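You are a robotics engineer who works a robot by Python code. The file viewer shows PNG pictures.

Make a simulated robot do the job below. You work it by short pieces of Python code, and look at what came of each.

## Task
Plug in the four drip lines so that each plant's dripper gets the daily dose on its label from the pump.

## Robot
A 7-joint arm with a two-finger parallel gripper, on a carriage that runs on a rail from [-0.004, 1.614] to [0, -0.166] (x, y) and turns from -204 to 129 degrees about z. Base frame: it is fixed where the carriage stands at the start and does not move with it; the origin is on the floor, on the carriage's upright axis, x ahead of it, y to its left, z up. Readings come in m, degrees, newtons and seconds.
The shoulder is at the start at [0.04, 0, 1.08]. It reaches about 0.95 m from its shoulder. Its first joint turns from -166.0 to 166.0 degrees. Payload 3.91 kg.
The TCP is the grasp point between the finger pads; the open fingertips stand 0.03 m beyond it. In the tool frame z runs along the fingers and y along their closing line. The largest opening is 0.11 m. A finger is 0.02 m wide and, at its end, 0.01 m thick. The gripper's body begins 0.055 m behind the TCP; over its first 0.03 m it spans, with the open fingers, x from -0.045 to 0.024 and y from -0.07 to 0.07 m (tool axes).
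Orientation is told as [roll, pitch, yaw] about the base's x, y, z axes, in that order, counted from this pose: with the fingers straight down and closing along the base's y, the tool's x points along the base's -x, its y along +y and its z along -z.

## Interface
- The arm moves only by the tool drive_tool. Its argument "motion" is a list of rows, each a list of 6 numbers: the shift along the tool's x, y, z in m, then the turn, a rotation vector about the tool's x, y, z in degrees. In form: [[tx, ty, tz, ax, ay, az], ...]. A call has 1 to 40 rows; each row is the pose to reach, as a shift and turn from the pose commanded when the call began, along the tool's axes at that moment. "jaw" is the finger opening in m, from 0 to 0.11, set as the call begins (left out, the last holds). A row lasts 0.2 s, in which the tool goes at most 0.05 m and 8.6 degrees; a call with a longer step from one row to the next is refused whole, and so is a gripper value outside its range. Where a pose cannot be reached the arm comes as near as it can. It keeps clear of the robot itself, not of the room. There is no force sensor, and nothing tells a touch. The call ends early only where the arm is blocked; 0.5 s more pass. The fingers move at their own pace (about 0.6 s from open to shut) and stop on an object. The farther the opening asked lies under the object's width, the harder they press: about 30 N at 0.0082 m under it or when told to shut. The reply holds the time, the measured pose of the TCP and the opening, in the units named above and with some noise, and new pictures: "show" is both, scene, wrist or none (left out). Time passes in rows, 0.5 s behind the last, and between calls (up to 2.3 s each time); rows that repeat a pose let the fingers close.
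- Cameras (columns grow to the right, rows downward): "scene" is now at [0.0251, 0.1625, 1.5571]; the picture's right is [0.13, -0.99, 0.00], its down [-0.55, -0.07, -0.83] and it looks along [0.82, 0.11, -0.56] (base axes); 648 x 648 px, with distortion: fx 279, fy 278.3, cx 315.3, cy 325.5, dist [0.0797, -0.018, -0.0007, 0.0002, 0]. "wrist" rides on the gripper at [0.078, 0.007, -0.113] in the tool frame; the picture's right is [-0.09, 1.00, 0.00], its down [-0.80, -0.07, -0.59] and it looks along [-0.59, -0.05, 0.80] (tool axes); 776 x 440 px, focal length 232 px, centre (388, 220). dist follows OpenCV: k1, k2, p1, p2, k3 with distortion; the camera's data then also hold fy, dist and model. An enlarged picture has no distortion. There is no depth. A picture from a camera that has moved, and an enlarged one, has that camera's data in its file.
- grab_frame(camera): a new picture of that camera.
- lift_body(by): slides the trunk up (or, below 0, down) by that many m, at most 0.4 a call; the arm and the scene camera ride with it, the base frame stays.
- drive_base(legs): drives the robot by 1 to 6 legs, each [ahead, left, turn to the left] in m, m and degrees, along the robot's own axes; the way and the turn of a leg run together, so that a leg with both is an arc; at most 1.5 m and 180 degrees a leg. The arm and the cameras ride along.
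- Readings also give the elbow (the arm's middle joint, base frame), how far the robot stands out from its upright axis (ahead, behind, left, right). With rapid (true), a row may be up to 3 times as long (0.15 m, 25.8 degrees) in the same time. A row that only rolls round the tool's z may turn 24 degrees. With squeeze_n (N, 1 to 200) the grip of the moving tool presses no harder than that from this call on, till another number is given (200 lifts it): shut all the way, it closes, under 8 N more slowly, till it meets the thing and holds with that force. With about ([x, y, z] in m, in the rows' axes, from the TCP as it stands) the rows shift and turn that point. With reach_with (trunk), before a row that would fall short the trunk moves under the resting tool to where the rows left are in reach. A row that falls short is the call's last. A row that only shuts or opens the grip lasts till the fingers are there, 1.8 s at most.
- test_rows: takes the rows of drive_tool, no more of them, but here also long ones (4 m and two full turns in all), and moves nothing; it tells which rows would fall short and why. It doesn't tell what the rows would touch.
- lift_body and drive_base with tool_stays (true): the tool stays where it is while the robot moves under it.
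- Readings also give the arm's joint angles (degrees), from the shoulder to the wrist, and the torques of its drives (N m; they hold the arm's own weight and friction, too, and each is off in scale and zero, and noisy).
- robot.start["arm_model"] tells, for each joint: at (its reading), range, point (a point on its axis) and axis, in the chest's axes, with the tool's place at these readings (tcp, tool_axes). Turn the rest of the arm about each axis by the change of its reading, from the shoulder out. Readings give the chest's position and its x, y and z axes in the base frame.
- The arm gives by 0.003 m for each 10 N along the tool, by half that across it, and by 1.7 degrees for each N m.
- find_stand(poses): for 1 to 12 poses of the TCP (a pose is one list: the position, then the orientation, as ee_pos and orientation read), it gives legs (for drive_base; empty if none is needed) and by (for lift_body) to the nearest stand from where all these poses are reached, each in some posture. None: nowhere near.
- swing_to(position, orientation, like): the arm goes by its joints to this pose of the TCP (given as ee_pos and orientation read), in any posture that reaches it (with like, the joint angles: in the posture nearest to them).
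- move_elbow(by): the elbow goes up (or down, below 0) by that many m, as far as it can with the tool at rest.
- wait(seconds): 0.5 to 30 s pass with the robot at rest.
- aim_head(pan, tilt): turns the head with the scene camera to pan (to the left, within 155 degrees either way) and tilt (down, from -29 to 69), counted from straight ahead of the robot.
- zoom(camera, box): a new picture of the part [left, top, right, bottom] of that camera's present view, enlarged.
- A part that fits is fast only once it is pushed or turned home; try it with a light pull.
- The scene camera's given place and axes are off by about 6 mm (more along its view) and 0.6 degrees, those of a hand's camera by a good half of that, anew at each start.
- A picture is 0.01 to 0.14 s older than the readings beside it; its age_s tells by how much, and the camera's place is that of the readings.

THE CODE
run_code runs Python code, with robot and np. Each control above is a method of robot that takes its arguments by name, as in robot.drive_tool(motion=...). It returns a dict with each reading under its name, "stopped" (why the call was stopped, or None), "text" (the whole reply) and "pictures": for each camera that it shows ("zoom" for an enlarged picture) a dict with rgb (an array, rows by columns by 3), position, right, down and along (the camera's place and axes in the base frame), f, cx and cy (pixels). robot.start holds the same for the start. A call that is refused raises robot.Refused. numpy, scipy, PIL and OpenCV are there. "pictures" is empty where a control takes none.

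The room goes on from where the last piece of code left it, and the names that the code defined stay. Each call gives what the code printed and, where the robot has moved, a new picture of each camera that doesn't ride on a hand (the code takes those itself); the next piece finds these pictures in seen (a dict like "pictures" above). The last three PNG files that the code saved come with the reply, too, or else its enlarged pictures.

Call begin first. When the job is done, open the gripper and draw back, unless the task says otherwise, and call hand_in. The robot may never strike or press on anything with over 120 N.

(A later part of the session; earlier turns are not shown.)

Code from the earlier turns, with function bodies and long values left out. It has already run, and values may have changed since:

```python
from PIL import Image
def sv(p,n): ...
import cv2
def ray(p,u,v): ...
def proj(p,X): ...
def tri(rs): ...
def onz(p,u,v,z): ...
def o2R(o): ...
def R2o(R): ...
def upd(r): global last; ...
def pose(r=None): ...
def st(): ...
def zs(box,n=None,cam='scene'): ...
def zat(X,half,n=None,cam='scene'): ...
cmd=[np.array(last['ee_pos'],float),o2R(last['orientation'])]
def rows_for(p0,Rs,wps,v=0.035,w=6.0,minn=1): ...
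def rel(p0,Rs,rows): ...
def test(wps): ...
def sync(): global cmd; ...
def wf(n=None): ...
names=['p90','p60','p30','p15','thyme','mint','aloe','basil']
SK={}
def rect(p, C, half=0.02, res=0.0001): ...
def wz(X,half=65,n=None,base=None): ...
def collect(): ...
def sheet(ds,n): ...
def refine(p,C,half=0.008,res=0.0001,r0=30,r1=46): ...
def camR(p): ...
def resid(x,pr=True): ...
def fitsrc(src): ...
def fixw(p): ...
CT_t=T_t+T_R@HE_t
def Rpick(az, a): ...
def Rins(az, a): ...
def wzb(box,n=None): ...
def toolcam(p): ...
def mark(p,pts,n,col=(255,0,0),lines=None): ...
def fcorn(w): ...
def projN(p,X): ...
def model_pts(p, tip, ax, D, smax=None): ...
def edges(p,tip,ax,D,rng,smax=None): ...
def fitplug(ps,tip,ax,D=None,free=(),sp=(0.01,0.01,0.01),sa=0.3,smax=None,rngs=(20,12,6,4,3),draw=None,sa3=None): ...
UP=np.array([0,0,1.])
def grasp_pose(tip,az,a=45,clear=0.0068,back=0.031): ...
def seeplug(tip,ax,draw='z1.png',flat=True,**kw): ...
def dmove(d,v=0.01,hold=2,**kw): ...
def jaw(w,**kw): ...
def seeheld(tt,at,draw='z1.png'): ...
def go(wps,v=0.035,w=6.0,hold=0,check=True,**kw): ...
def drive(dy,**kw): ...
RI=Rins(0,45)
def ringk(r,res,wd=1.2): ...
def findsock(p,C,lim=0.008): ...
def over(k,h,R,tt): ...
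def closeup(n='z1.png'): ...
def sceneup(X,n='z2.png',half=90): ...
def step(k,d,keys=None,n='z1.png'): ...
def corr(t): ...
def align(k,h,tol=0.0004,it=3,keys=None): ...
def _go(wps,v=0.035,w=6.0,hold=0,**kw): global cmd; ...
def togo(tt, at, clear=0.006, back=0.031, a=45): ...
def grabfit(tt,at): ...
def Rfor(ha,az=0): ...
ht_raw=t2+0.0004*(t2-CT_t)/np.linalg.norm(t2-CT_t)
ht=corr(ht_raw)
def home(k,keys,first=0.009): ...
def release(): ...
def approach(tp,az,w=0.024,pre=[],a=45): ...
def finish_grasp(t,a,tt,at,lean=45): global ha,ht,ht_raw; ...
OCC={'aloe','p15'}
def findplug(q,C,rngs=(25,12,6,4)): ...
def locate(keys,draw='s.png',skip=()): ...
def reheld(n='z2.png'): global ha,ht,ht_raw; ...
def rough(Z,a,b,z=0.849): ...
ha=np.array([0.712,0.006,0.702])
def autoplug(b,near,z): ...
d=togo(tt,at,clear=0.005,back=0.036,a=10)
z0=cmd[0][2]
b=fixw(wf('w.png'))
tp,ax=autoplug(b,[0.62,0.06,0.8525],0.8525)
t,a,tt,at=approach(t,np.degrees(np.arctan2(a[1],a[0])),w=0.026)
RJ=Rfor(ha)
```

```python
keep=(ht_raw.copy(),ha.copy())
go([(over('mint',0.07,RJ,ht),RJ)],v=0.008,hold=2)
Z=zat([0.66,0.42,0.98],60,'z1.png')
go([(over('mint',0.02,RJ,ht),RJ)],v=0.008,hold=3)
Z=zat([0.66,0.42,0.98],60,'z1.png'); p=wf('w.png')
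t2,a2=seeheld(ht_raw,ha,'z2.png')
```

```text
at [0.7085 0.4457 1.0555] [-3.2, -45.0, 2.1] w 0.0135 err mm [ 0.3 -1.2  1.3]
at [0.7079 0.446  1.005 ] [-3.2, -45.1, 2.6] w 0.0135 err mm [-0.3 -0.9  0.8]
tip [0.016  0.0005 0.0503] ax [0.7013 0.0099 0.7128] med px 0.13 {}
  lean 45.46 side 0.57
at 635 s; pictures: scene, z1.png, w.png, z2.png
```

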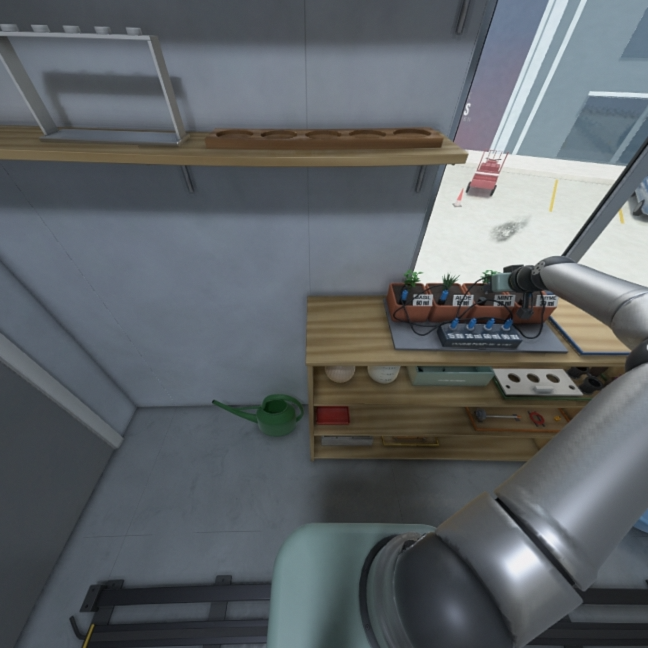

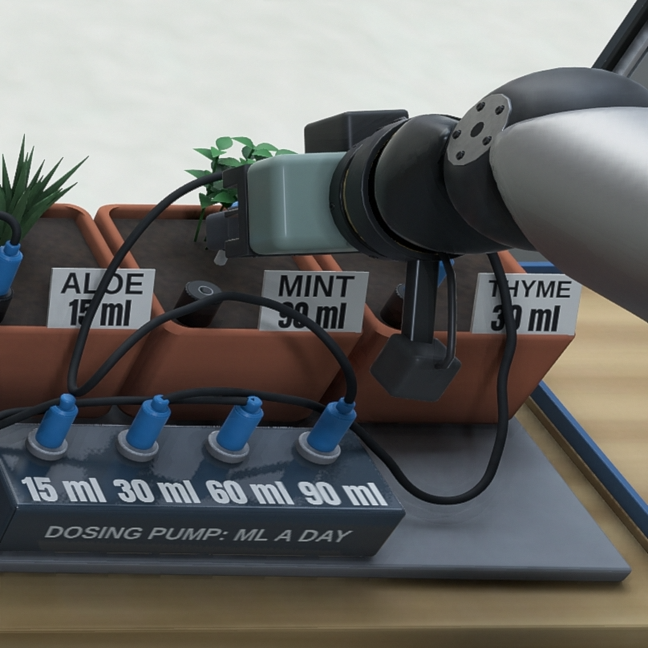

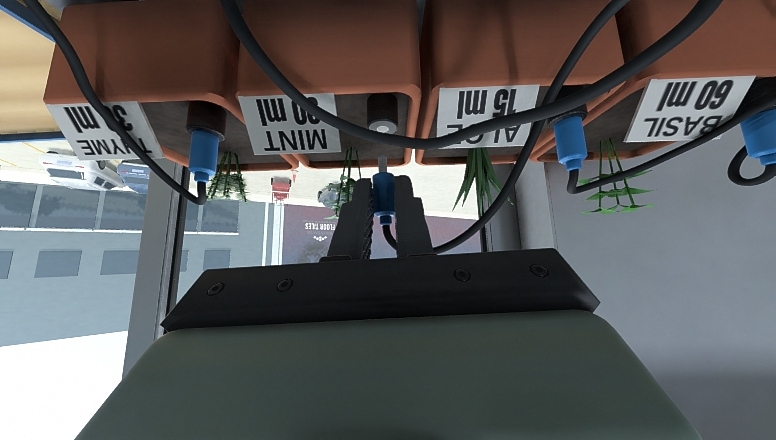

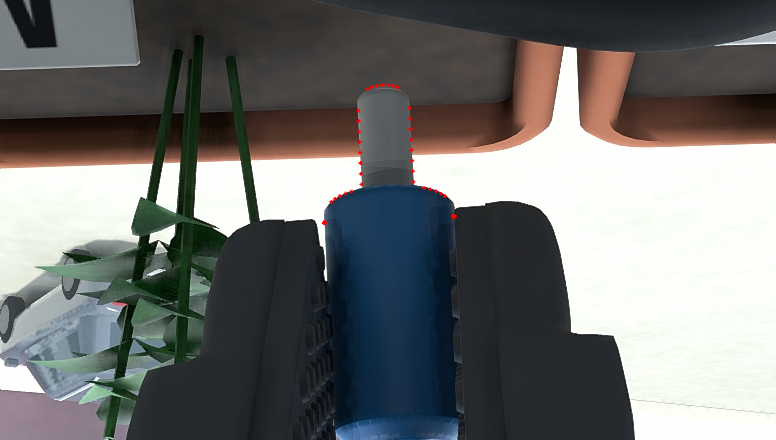

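```python
dd=(t2-CT_t)/np.linalg.norm(t2-CT_t); ht_raw=CT_t+dd*np.linalg.norm(keep[0]-CT_t); ht=corr(ht_raw)
ha=np.array([0.705,0.0099,0.709]); RJ=Rfor(ha); print(ht_raw,ht,R2o(RJ))
go([(over('mint',0.022,RJ,ht),RJ)],v=0.008,hold=3)
Pt,Rt=locate(['thyme','aloe']); print((Pt+Rt@ht-SK['mint'])*1000)
Pt,Rt=locate(['thyme','mint','aloe']); print((Pt+Rt@ht-SK['mint'])*1000)
wzb([320,105,450,179],'z1.png');
```

```text
[0.0168 0.0006 0.048 ] [0.0177 0.0008 0.0457] [ -0.8    -44.8351   0.5649]
at [0.7096 0.4455 1.0066] [-1.0, -45.0, 0.9] w 0.0135 err mm [ 1.3 -0.6  0.4]
locate: res {'thyme': 0.1, 'aloe': 0.1} TCP [0.7087 0.4461 1.0065] vs read mm [-0.9  0.6 -0.1] rot [ 0.01 -0.   -0.  ]
[ 0.5055 -0.0671 22.366 ]
locate: res {'thyme': 0.3, 'mint': 0.1, 'aloe': 0.1} TCP [0.7087 0.446  1.0066] vs read mm [-0.9  0.5  0. ] rot [ 0.01 -0.    0.02]
[ 0.5029 -0.1219 22.4829]
at 636 s; pictures: scene, s.png, z1.png
```

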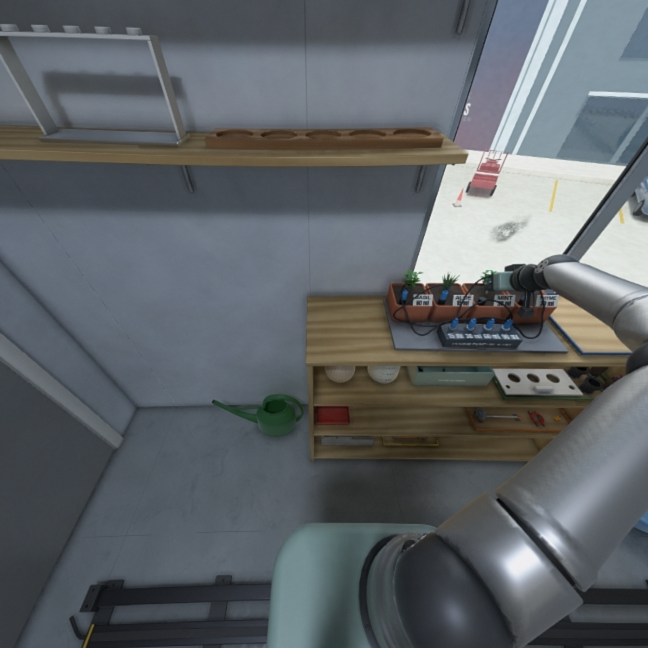

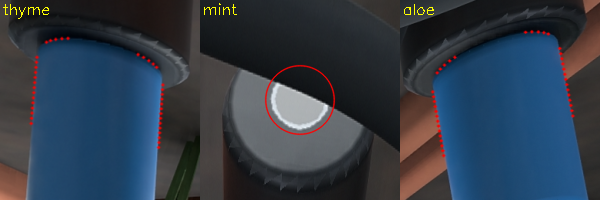

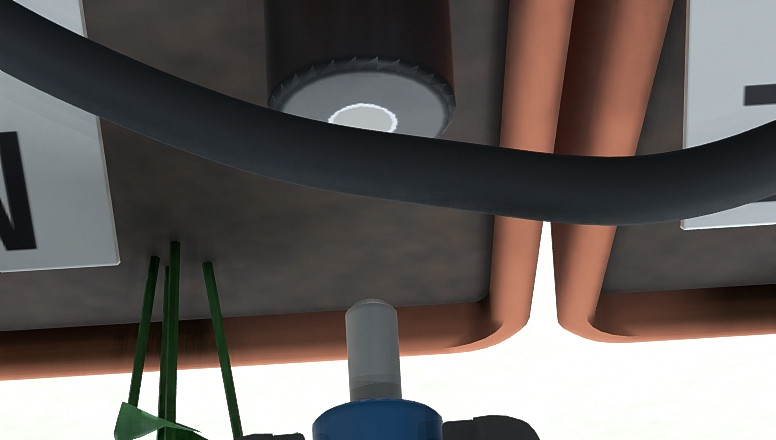

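```python
e=Pt+Rt@ht-SK['mint']; dmove(-e+[0,0,0.0045],v=0.005)
K=['thyme','aloe']
e=align('mint',0.004,keys=K,tol=0.0004); closeup('z2.png')
step('mint',[-e[0]*0.7,-e[1]*0.7,-0.008-e[2]],keys=K);
```

```text
at [0.7085 0.4475 0.9882] [-1.0, -45.0, 0.9] w 0.0135 err mm [ 0.7  1.3 -0. ]
locate: res {'thyme': 0.7, 'aloe': 1.2} TCP [0.7083 0.4465 0.9881] vs read mm [-0.2 -1.  -0.1] rot [ 0.02 -0.   -0.02]
   e mm [ 0.08  0.44 -0.01] pin [ 0.0033 -0.0012 -0.9999]
at [0.7087 0.4474 0.9903] [-1.0, -45.0, 0.9] w 0.0135 err mm [0.9 1.6 2. ]
locate: res {'thyme': 1.9, 'aloe': 0.5} TCP [0.7082 0.4454 0.9893] vs read mm [-0.5 -2.  -1. ] rot [ 0.02 -0.   -0.02]
   e mm [ 0.06 -0.74  1.17] pin [ 0.0041 -0.0013 -0.9999]
at [0.7089 0.4469 0.9878] [-1.0, -45.0, 0.9] w 0.0135 err mm [1.2 0.4 0.7]
locate: res {'thyme': 0.9, 'aloe': 0.6} TCP [0.7083 0.4468 0.9876] vs read mm [-0.6 -0.1 -0.2] rot [ 0.02  0.   -0.02]
   e mm [ 0.11  0.66 -0.59] pin [ 0.0037 -0.0017 -0.9999]
at [0.7082 0.4459 0.9883] [-1.0, -45.0, 0.9] w 0.0135 err mm [0.6 0.  0.6]
at [0.7079 0.446  0.9852] [-1.1, -45.4, 1.1] w 0.0135 err mm [0.4 0.6 4.9]
locate: res {'thyme': 0.1, 'aloe': 0.1} TCP [0.7081 0.4455 0.9845] vs read mm [ 0.2 -0.5 -0.7] rot [ 0.  0. -0.]
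tip-socket mm [ 0.2 -0.7  0.4] tq [1.09, -19.32, 3.71, -3.79, 0.01, 0.09, 0.02]
at 640 s; pictures: scene, z2.png, s.png, z1.png
```

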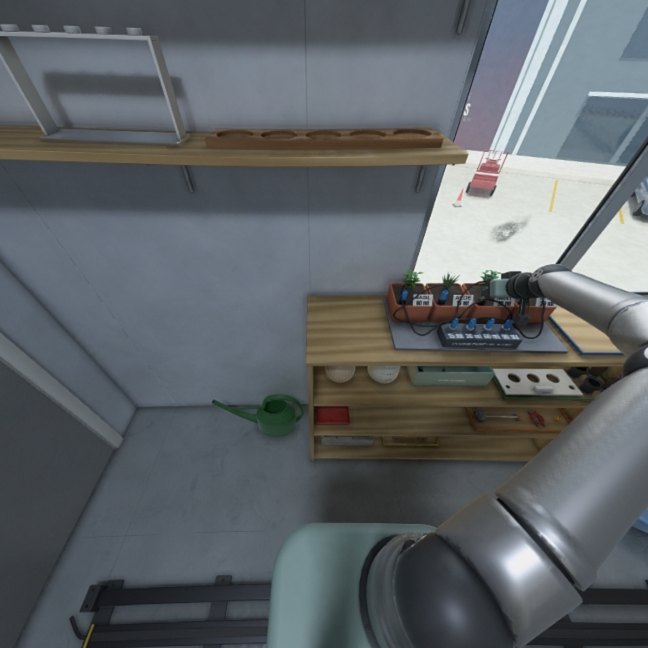

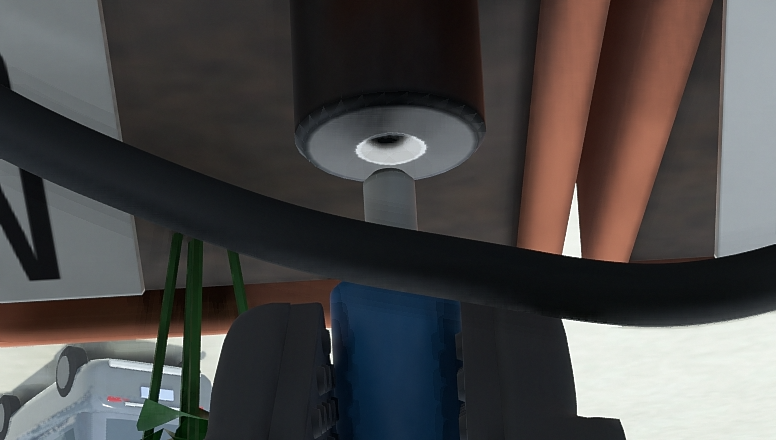

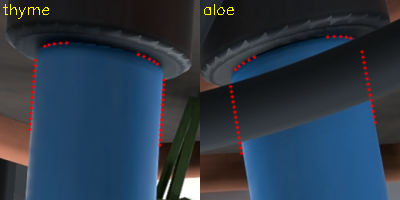

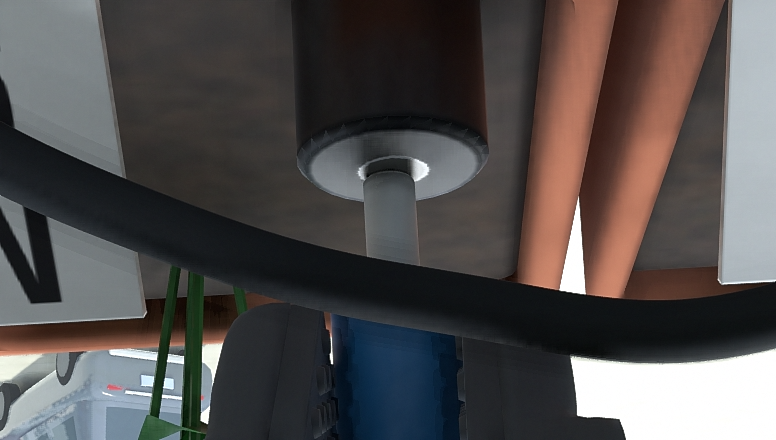

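```python
q=closeup('z1.png')
im=q['rgb'][120:220,310:480].astype(float); im=(255*(im/255)**0.7).astype('u1')
Image.fromarray(im).resize((1190,700),Image.BICUBIC).save('z1.png')
qt=toolcam(q); print('tip px',projN(qt,ht),'ring px',projN(q,SK['mint']))
```

```text
tip px [388.8743 176.9219] ring px [392.5328 170.2944]
at 640 s; pictures: z1.png
```

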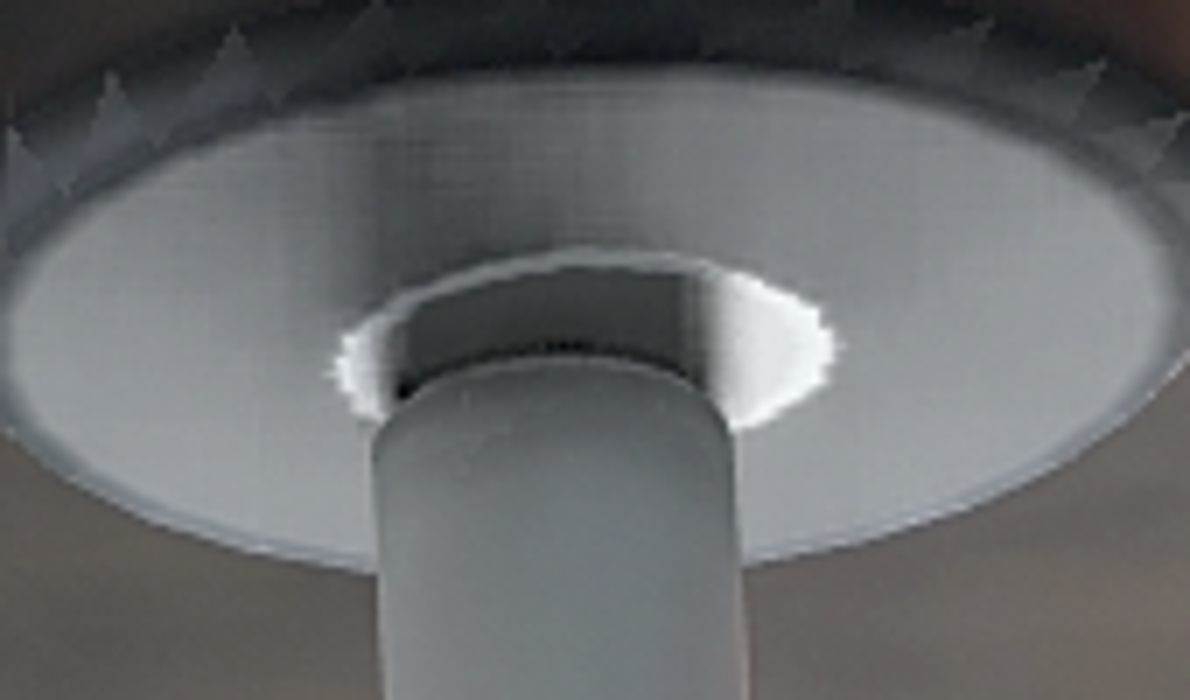

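```python
dd=(ht-CT_t)/np.linalg.norm(ht-CT_t); ht=ht+dd*0.0016
dmove([0,0,0.008],v=0.004,check=False)
for i in range(4):
    Pt,Rt=locate(['thyme','mint','aloe']); e=Pt+Rt@ht-SK['mint']-UP*0.004; print('e',e*1000)
    if np.hypot(*e[:2])<0.0004: break
    dmove(-e*[0.75,0.6,0.75],v=0.005,check=False)
closeup('z2.png');
```

```text
at [0.7081 0.4443 0.9899] [-0.9, -45.0, 0.9] w 0.0135 err mm [ 0.6 -1.1  1.6]
locate: res {'thyme': 0.2, 'mint': 0.1, 'aloe': 3.3} TCP [0.7082 0.4455 0.9891] vs read mm [ 0.1  1.2 -0.8] rot [ 0.01  0.   -0.02]
e [ 1.4208 -0.6318  0.2443]
at [0.7077 0.4449 0.9889] [-0.9, -45.0, 0.9] w 0.0135 err mm [ 1.3 -0.9  0.8]
locate: res {'thyme': 0.1, 'mint': 0.1, 'aloe': 1.7} TCP [0.7072 0.4455 0.9881] vs read mm [-0.5  0.6 -0.8] rot [ 0.01  0.   -0.02]
e [ 0.4839 -0.692  -0.7138]
at [0.7061 0.4462 0.9905] [-0.9, -45.0, 0.9] w 0.0135 err mm [0.  0.  1.9]
locate: res {'thyme': 0.1, 'mint': 0.1, 'aloe': 2.3} TCP [0.7063 0.4454 0.9893] vs read mm [ 0.2 -0.8 -1.2] rot [ 0.01  0.01 -0.03]
e [-0.4737 -0.7271  0.535 ]
at [0.7065 0.4466 0.99  ] [-0.9, -45.0, 0.9] w 0.0135 err mm [ 0.1 -0.   1.8]
locate: res {'thyme': 0.1, 'mint': 0.1, 'aloe': 6.4} TCP [0.707  0.4461 0.9882] vs read mm [ 0.5 -0.5 -1.8] rot [ 0.01  0.   -0.03]
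e [ 0.3283 -0.0742 -0.5968]
at 644 s; pictures: scene, s.png, z2.png
```

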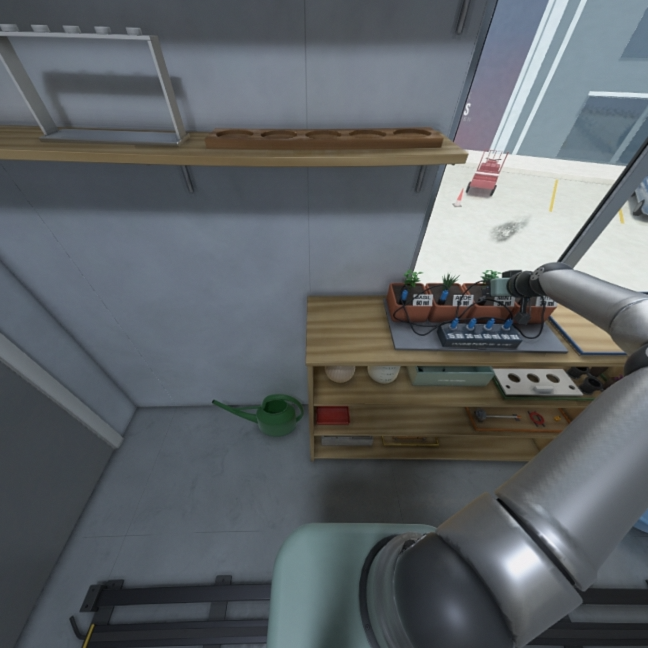

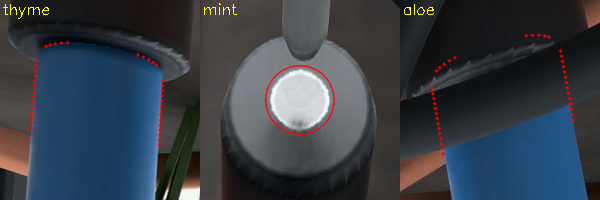

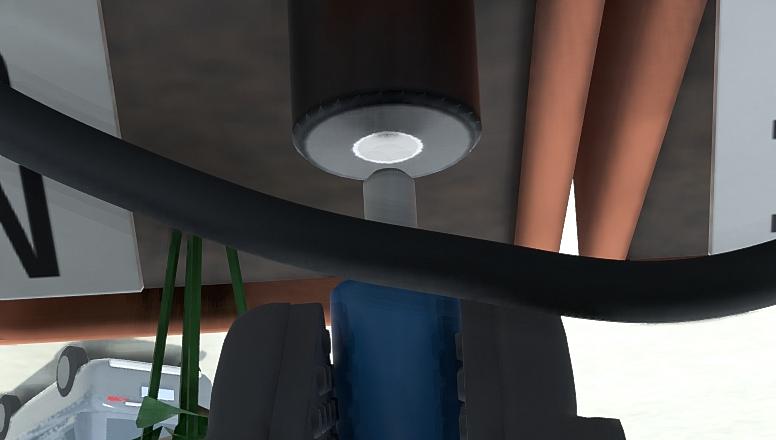

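```python
step('mint',[-0.0005,0,-0.0065],keys=K);
```

```text
at [0.7072 0.446  0.9817] [-0.8, -45.0, 0.9] w 0.0135 err mm [ 1.3 -0.6 -0. ]
locate: res {'thyme': 0.0, 'aloe': 0.0} TCP [0.7062 0.4461 0.9817] vs read mm [-1.   0.1  0. ] rot [0.   0.   0.01]
tip-socket mm [-0.6  0.  -3.1] tq [0.7, -22.38, 5.44, -6.51, 0.1, -0.87, 0.0]
at 645 s; pictures: scene, s.png, z1.png
```

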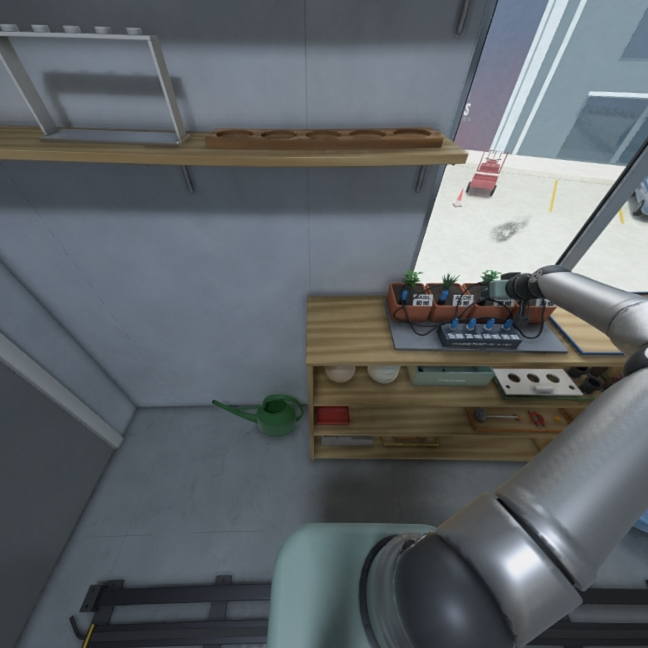

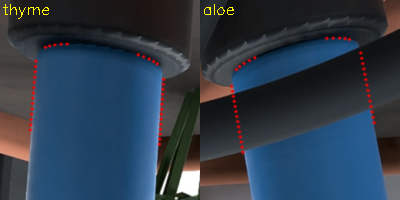

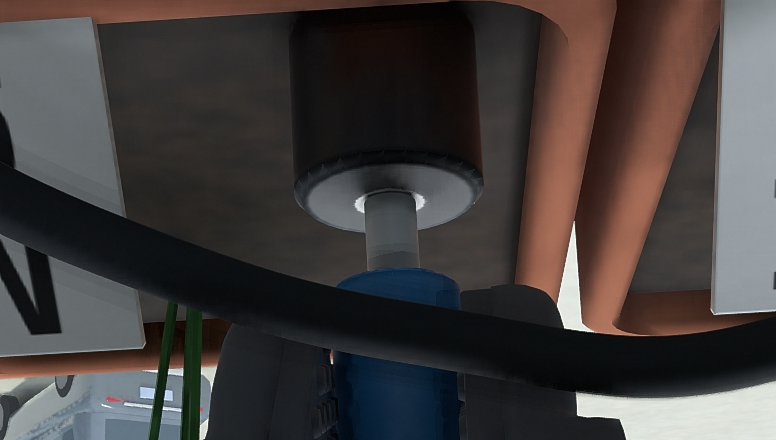

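```python
z,lag=home('mint',K)
step('mint',[0,0,lag+0.002],keys=K,n='z2.png');
```

```text
at [0.7062 0.4464 0.9769] [-1.0, -45.2, 0.8] w 0.0135 err mm [ 0.3 -0.2  4.2]
locate: res {'thyme': 0.1, 'aloe': 0.2} TCP [0.7061 0.4463 0.9763] vs read mm [-0.1 -0.1 -0.6] rot [-0.01  0.   -0.  ]
tip-socket mm [-0.5  0.1 -8.4] tq [1.07, -19.86, 4.23, -4.56, -0.06, -0.53, -0.03]
at [0.7058 0.447  0.9751] [-1.0, -45.4, 0.9] w 0.0135 err mm [-0.1  0.4  5.4]
locate: res {'thyme': 0.1, 'aloe': 0.1} TCP [0.7059 0.4462 0.975 ] vs read mm [ 0.1 -0.8 -0.1] rot [-0.01 -0.   -0.01]
tip-socket mm [-0.5  0.  -9.6] tq [1.05, -18.17, 2.94, -3.76, -0.15, -0.17, -0.01]
   lag 5.3
at [0.706  0.4449 0.9717] [-1.0, -45.4, 0.9] w 0.0135 err mm [ 0.1 -1.7  5. ]
locate: res {'thyme': 0.0, 'aloe': 0.1} TCP [0.706  0.4462 0.9722] vs read mm [-0.   1.3  0.5] rot [ 0.   -0.    0.01]
tip-socket mm [ -0.5  -0.  -12.5] tq [0.9, -18.71, 3.24, -4.65, -0.15, -0.21, 0.01]
   lag 5.5
at [0.7056 0.4472 0.9716] [-1.0, -45.4, 1.0] w 0.0135 err mm [-0.3  0.6  7.9]
locate: res {'thyme': 0.1, 'aloe': 0.0} TCP [0.706  0.4461 0.9707] vs read mm [ 0.4 -1.1 -0.9] rot [ 0.    0.   -0.01]
tip-socket mm [ -0.4  -0.1 -13.9] tq [1.14, -16.91, 2.18, -3.3, -0.24, 0.1, -0.02]
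   lag 7.0
at [0.7054 0.4472 0.9714] [-1.0, -45.8, 1.0] w 0.0135 err mm [-0.5  0.6 10.7]
locate: res {'thyme': 0.1, 'aloe': 0.1} TCP [0.7058 0.4462 0.9706] vs read mm [ 0.4 -1.  -0.8] rot [-0.    0.   -0.01]
tip-socket mm [ -0.4  -0.1 -13.9] tq [1.1, -13.54, 0.25, -1.68, -0.4, 0.84, -0.05]
   lag 9.9
at [0.7061 0.4471 0.9718] [-0.8, -44.9, 0.9] w 0.0135 err mm [ 0.2  0.5 -0.8]
locate: res {'thyme': 0.0, 'aloe': 0.2} TCP [0.7064 0.446  0.971 ] vs read mm [ 0.3 -1.1 -0.8] rot [-0.01  0.01 -0.01]
tip-socket mm [ -0.4  -0.  -13.9] tq [0.89, -26.85, 7.41, -7.98, 0.29, -1.55, 0.05]
at 652 s; pictures: scene, z1.png, s.png, z2.png
```

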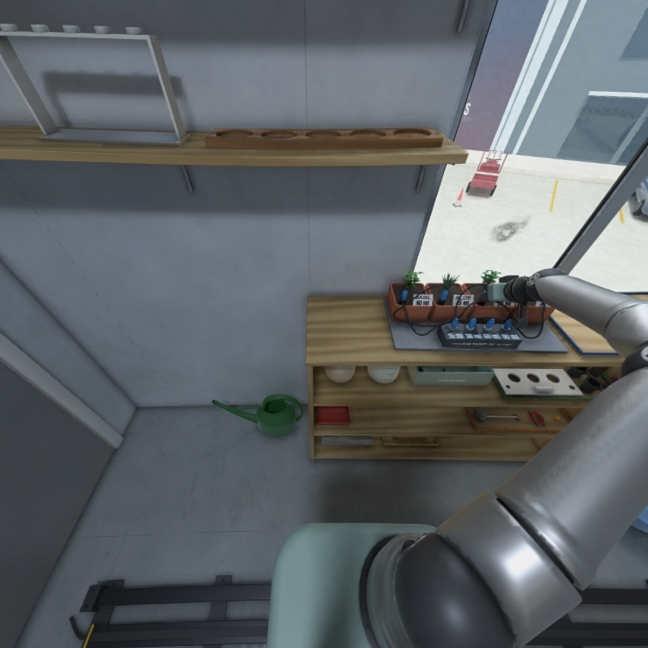

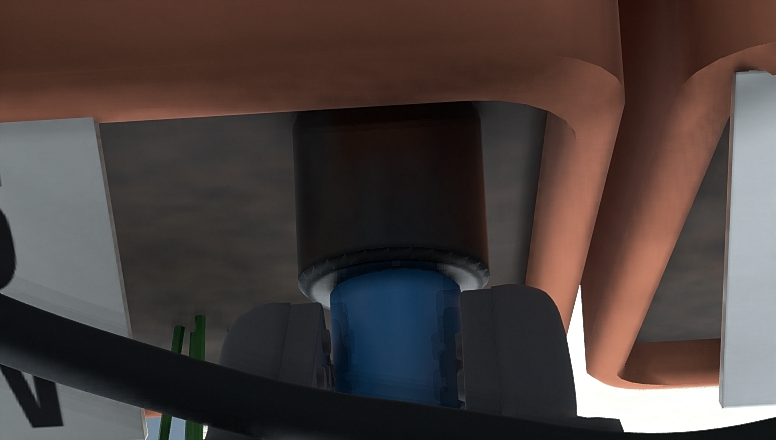

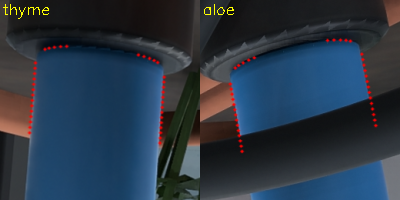

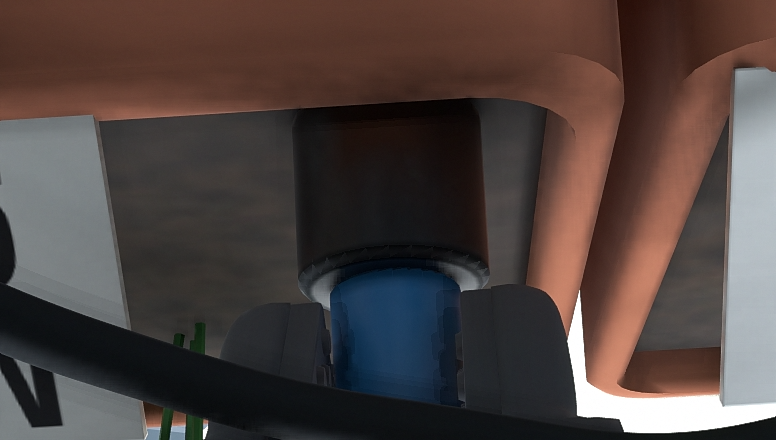

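```python
OCC.add('mint'); dmove([0,0,-0.003],v=0.002,check=False); jaw(0.022)
go([(cmd[0]-cmd[1][:,2]*0.05,cmd[1])],v=0.005,hold=2)
p=wf('w.png'); Z=zat([0.68,0.46,0.98],55,'z1.png')
```

```text
at [0.7059 0.4472 0.9717] [-0.9, -45.1, 0.8] w 0.0135 err mm [-0.   0.6  2.1]
width 0.0227 [0.7075, 0.4468, 0.9697]
at [0.673  0.4466 1.0064] [-0.9, -45.1, 0.8] w 0.0227 err mm [ 2.3 -0.4  1.4]
at 657 s; pictures: scene, w.png, z1.png
```

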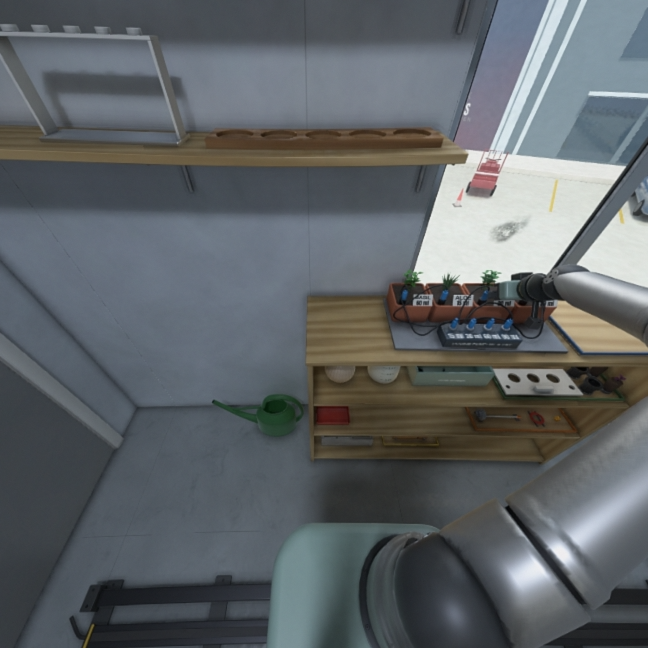

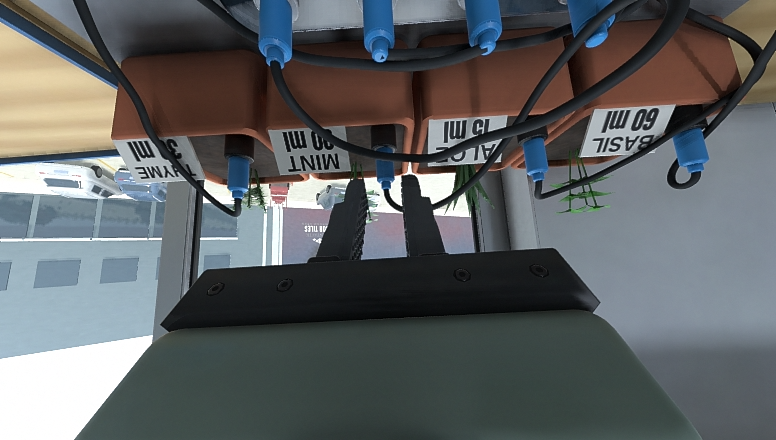

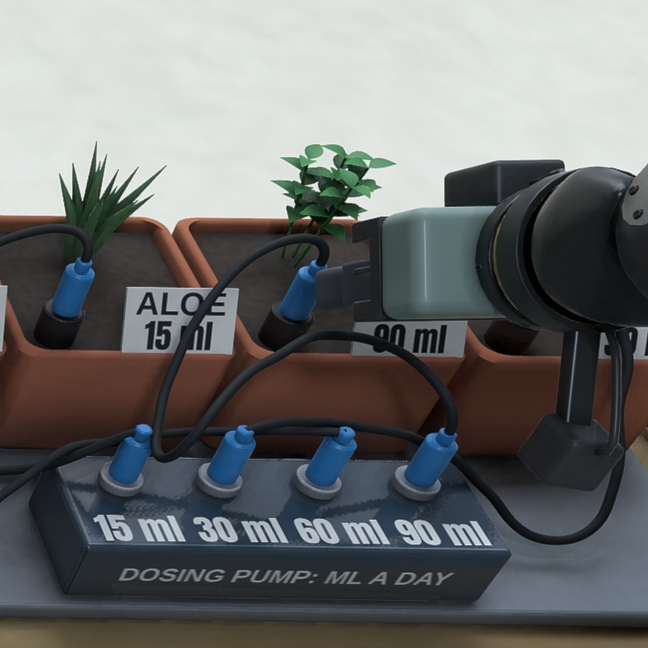

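```python
go([(cmd[0]-cmd[1][:,2]*0.12,cmd[1]),([0.50,0.50,1.09],RI)],v=0.012,hold=1)
jaw(0.11)
go([([0.47,0.50,1.02],RI)],v=0.012,hold=2); upd(robot.wait(seconds=5))
b=fixw(wf('w.png')); tiles=[]
for k in names:
    u,v=proj(b,SK[k]+UP*0.01); q=wzb([u-65,v-37,u+65,v+37]); c0=projN(q,SK[k]+UP*0.008)
    t=cv2.getRectSubPix(q['rgb'],(200,200),(float(c0[0]),float(c0[1]))); t=cv2.resize(t[::-1,::-1].copy(),(300,300),interpolation=cv2.INTER_CUBIC); t=(255*(t/255.)**0.7).astype('u1')
    cv2.putText(t,k,(4,20),0,0.7,(255,255,0),2); tiles.append(t)
Image.fromarray(np.vstack([np.hstack(tiles[4:][::-1]),np.hstack(tiles[:4][::-1])])).save('s.png')
```

```text
at [0.5003 0.4992 1.0908] [-0.3, -45.1, 0.5] w 0.0227 err mm [ 0.3 -0.8  0.8]
width 0.1096 [0.5004, 0.4992, 1.0908]
at [0.47   0.4994 1.0198] [-0.3, -45.2, 0.4] w 0.1096 err mm [ 0.  -0.6 -0.2]
at 670 s; pictures: scene, w.png, s.png
```

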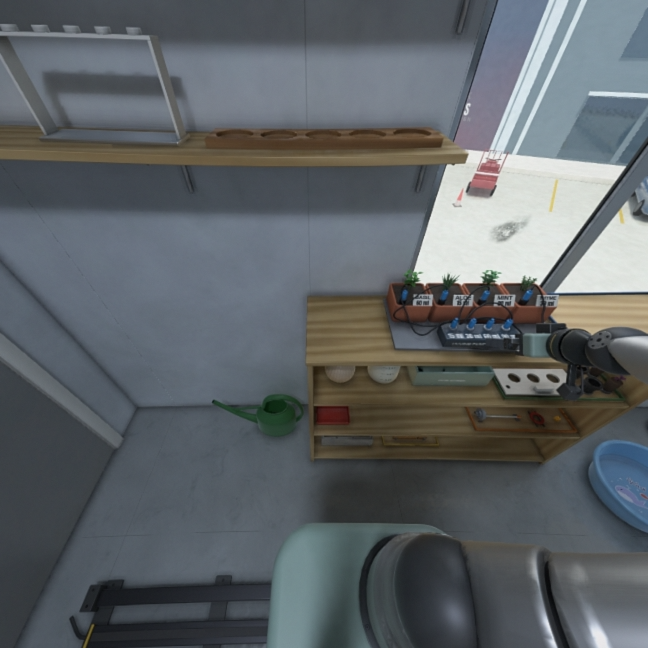

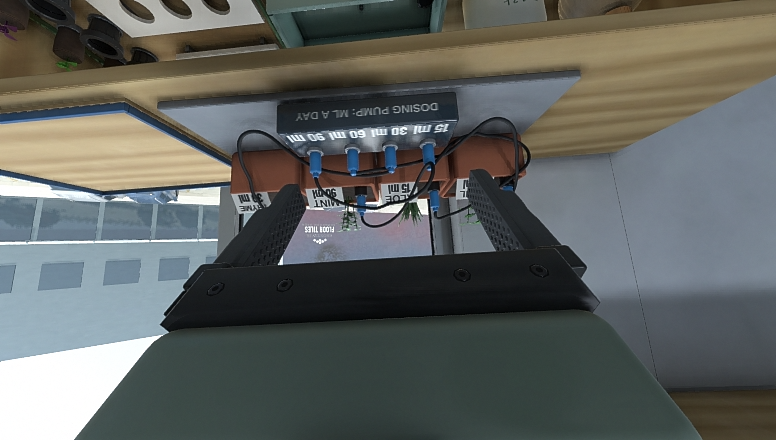

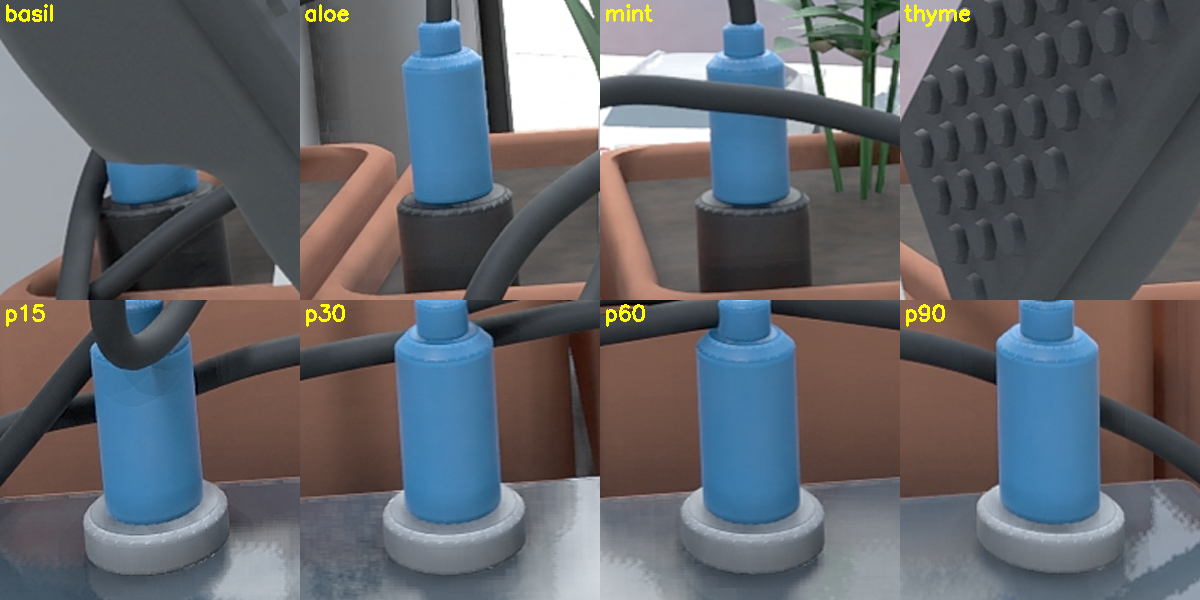

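```python
go([([0.52,0.50,1.12],RI)],v=0.02,hold=3)
b=fixw(wf()); tiles=[]
for k in ['basil','thyme']:
    u,v=proj(b,SK[k]+UP*0.01); q=wzb([u-65,v-37,u+65,v+37]); c0=projN(q,SK[k]+UP*0.008)
    t=cv2.getRectSubPix(q['rgb'],(240,240),(float(c0[0]),float(c0[1]))); t=cv2.resize(t[::-1,::-1].copy(),(400,400),interpolation=cv2.INTER_CUBIC); tiles.append((255*(t/255.)**0.7).astype('u1'))
Image.fromarray(np.hstack(tiles)).save('s.png')
go([([0.60,0.50,1.16],o2R([0,-10,0]))],v=0.02,hold=3)
b=fixw(wf()); u,v=proj(b,[0.67,0.50,0.93]); q=wzb([u-170,v-90,u+170,v+103]); Image.fromarray(q['rgb'][::-1,::-1]).save('z1.png')
u,v=proj(b,[0.65,0.50,0.93]); q=wzb([u-70,v-35,u+70,v+45]); Image.fromarray(q['rgb'][::-1,::-1]).save('z2.png')
```

```text
at [0.5209 0.4984 1.1212] [-0.1, -45.1, 0.4] w 0.1096 err mm [ 0.9 -1.6  1.2]
at [0.6013 0.5006 1.1615] [0.3, -10.0, 0.0] w 0.1096 err mm [1.3 0.6 1.5]
at 673 s; pictures: scene, s.png, z1.png, z2.png
```

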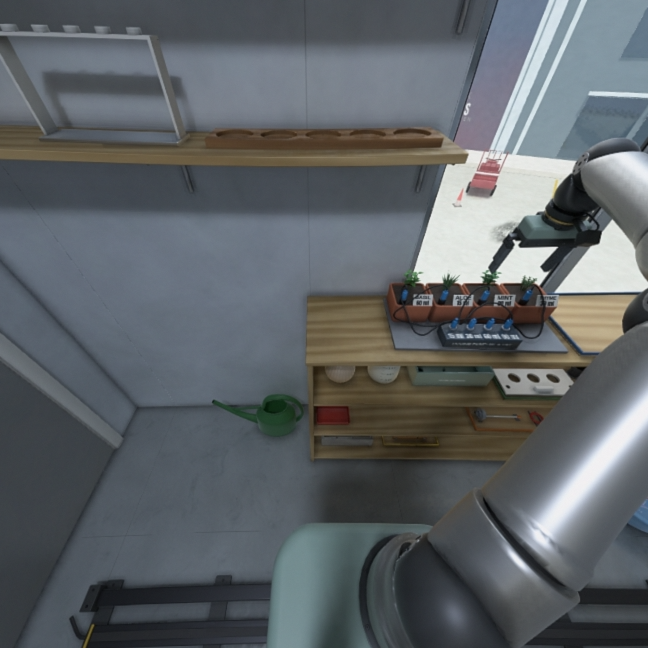

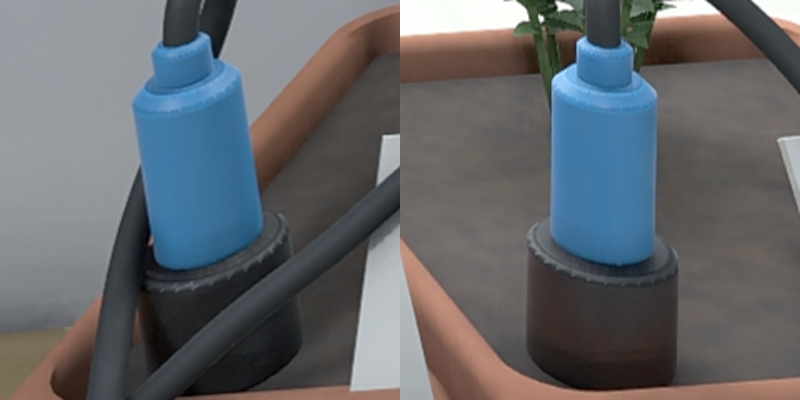

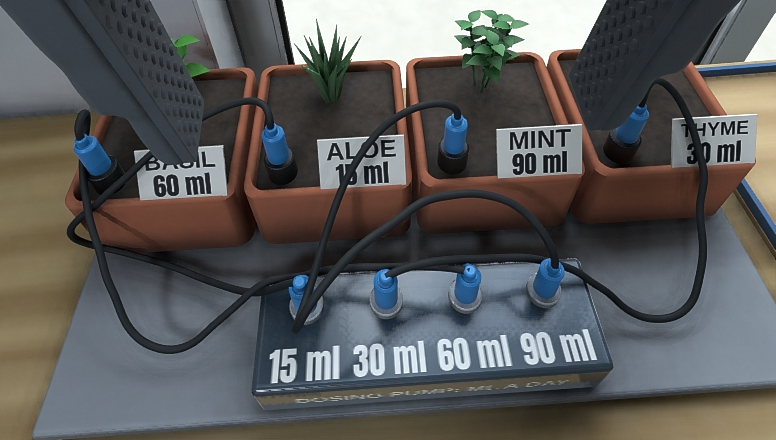

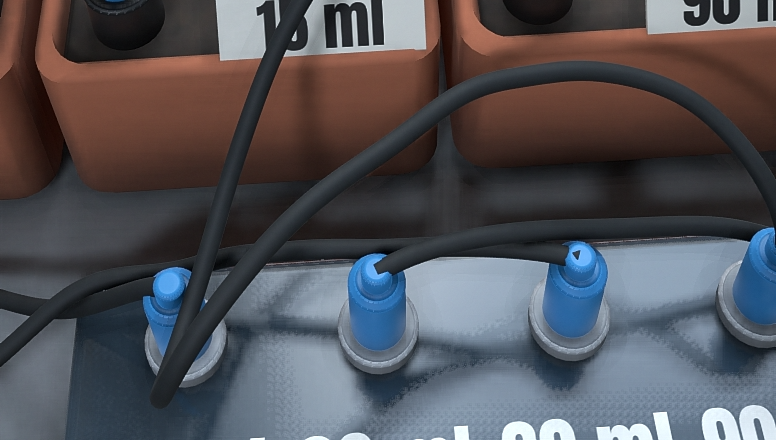

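```python
go([([0.45,0.62,1.16],o2R([0,0,0])),([0.39,0.70,1.14],o2R([0,0,0]))],v=0.025,hold=2)
drive(-0.54); upd(robot.wait(seconds=3)); st()
Z=zat([0.7,0.48,0.9],80,'z1.png')
```

```text
at [0.3906 0.6971 1.1402] [0.0, -0.3, 0.0] w 0.1096 err mm [ 0.6 -2.9  0.2]
[-0.0032, 0.2938, -0.1] [0.3919, 0.1545, 1.1401]
{'time_s': 682.6, 'ee_pos': [0.3913, 0.1523, 1.1399], 'orientation': [0.0, -0.3, -0.1], 'width': 0.1096, 'joint angles': [89.1, -1.2, 66.7, 114.6, 1.3, 65.6, -23.0], 'joint torques': [1.13, -2.96, -1.09, -8.08, 0.01, -0.14, 0.01], 'elbow': [0.0761, 0.2884, 1.4583], 'robot x, y, heading': [-0.0032, 0.2933, -0.1], 'chest position': [-0.0009, 0.2938, 1.0777]}
at 683 s; pictures: scene, z1.png
```

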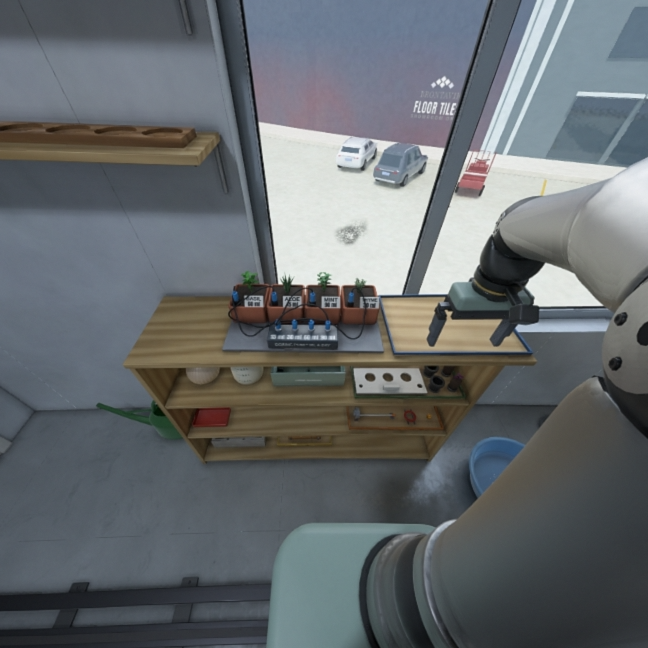

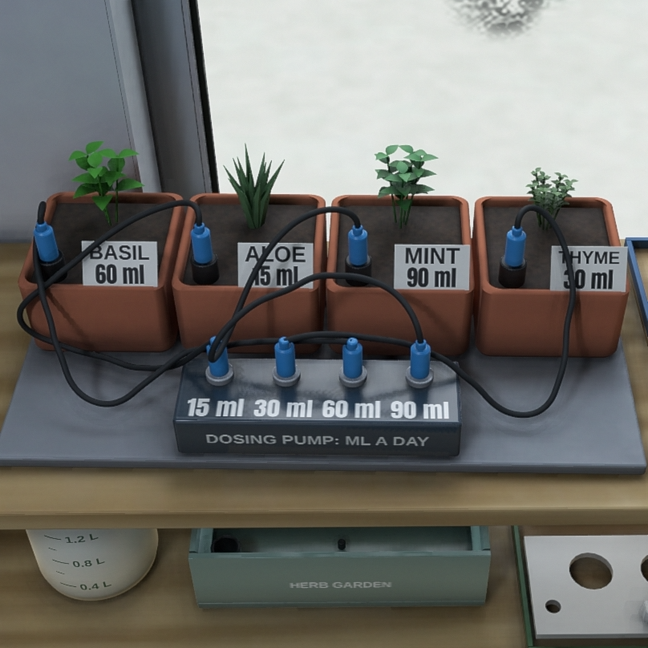

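Request:
hand_in()

```text
Handed in.
```

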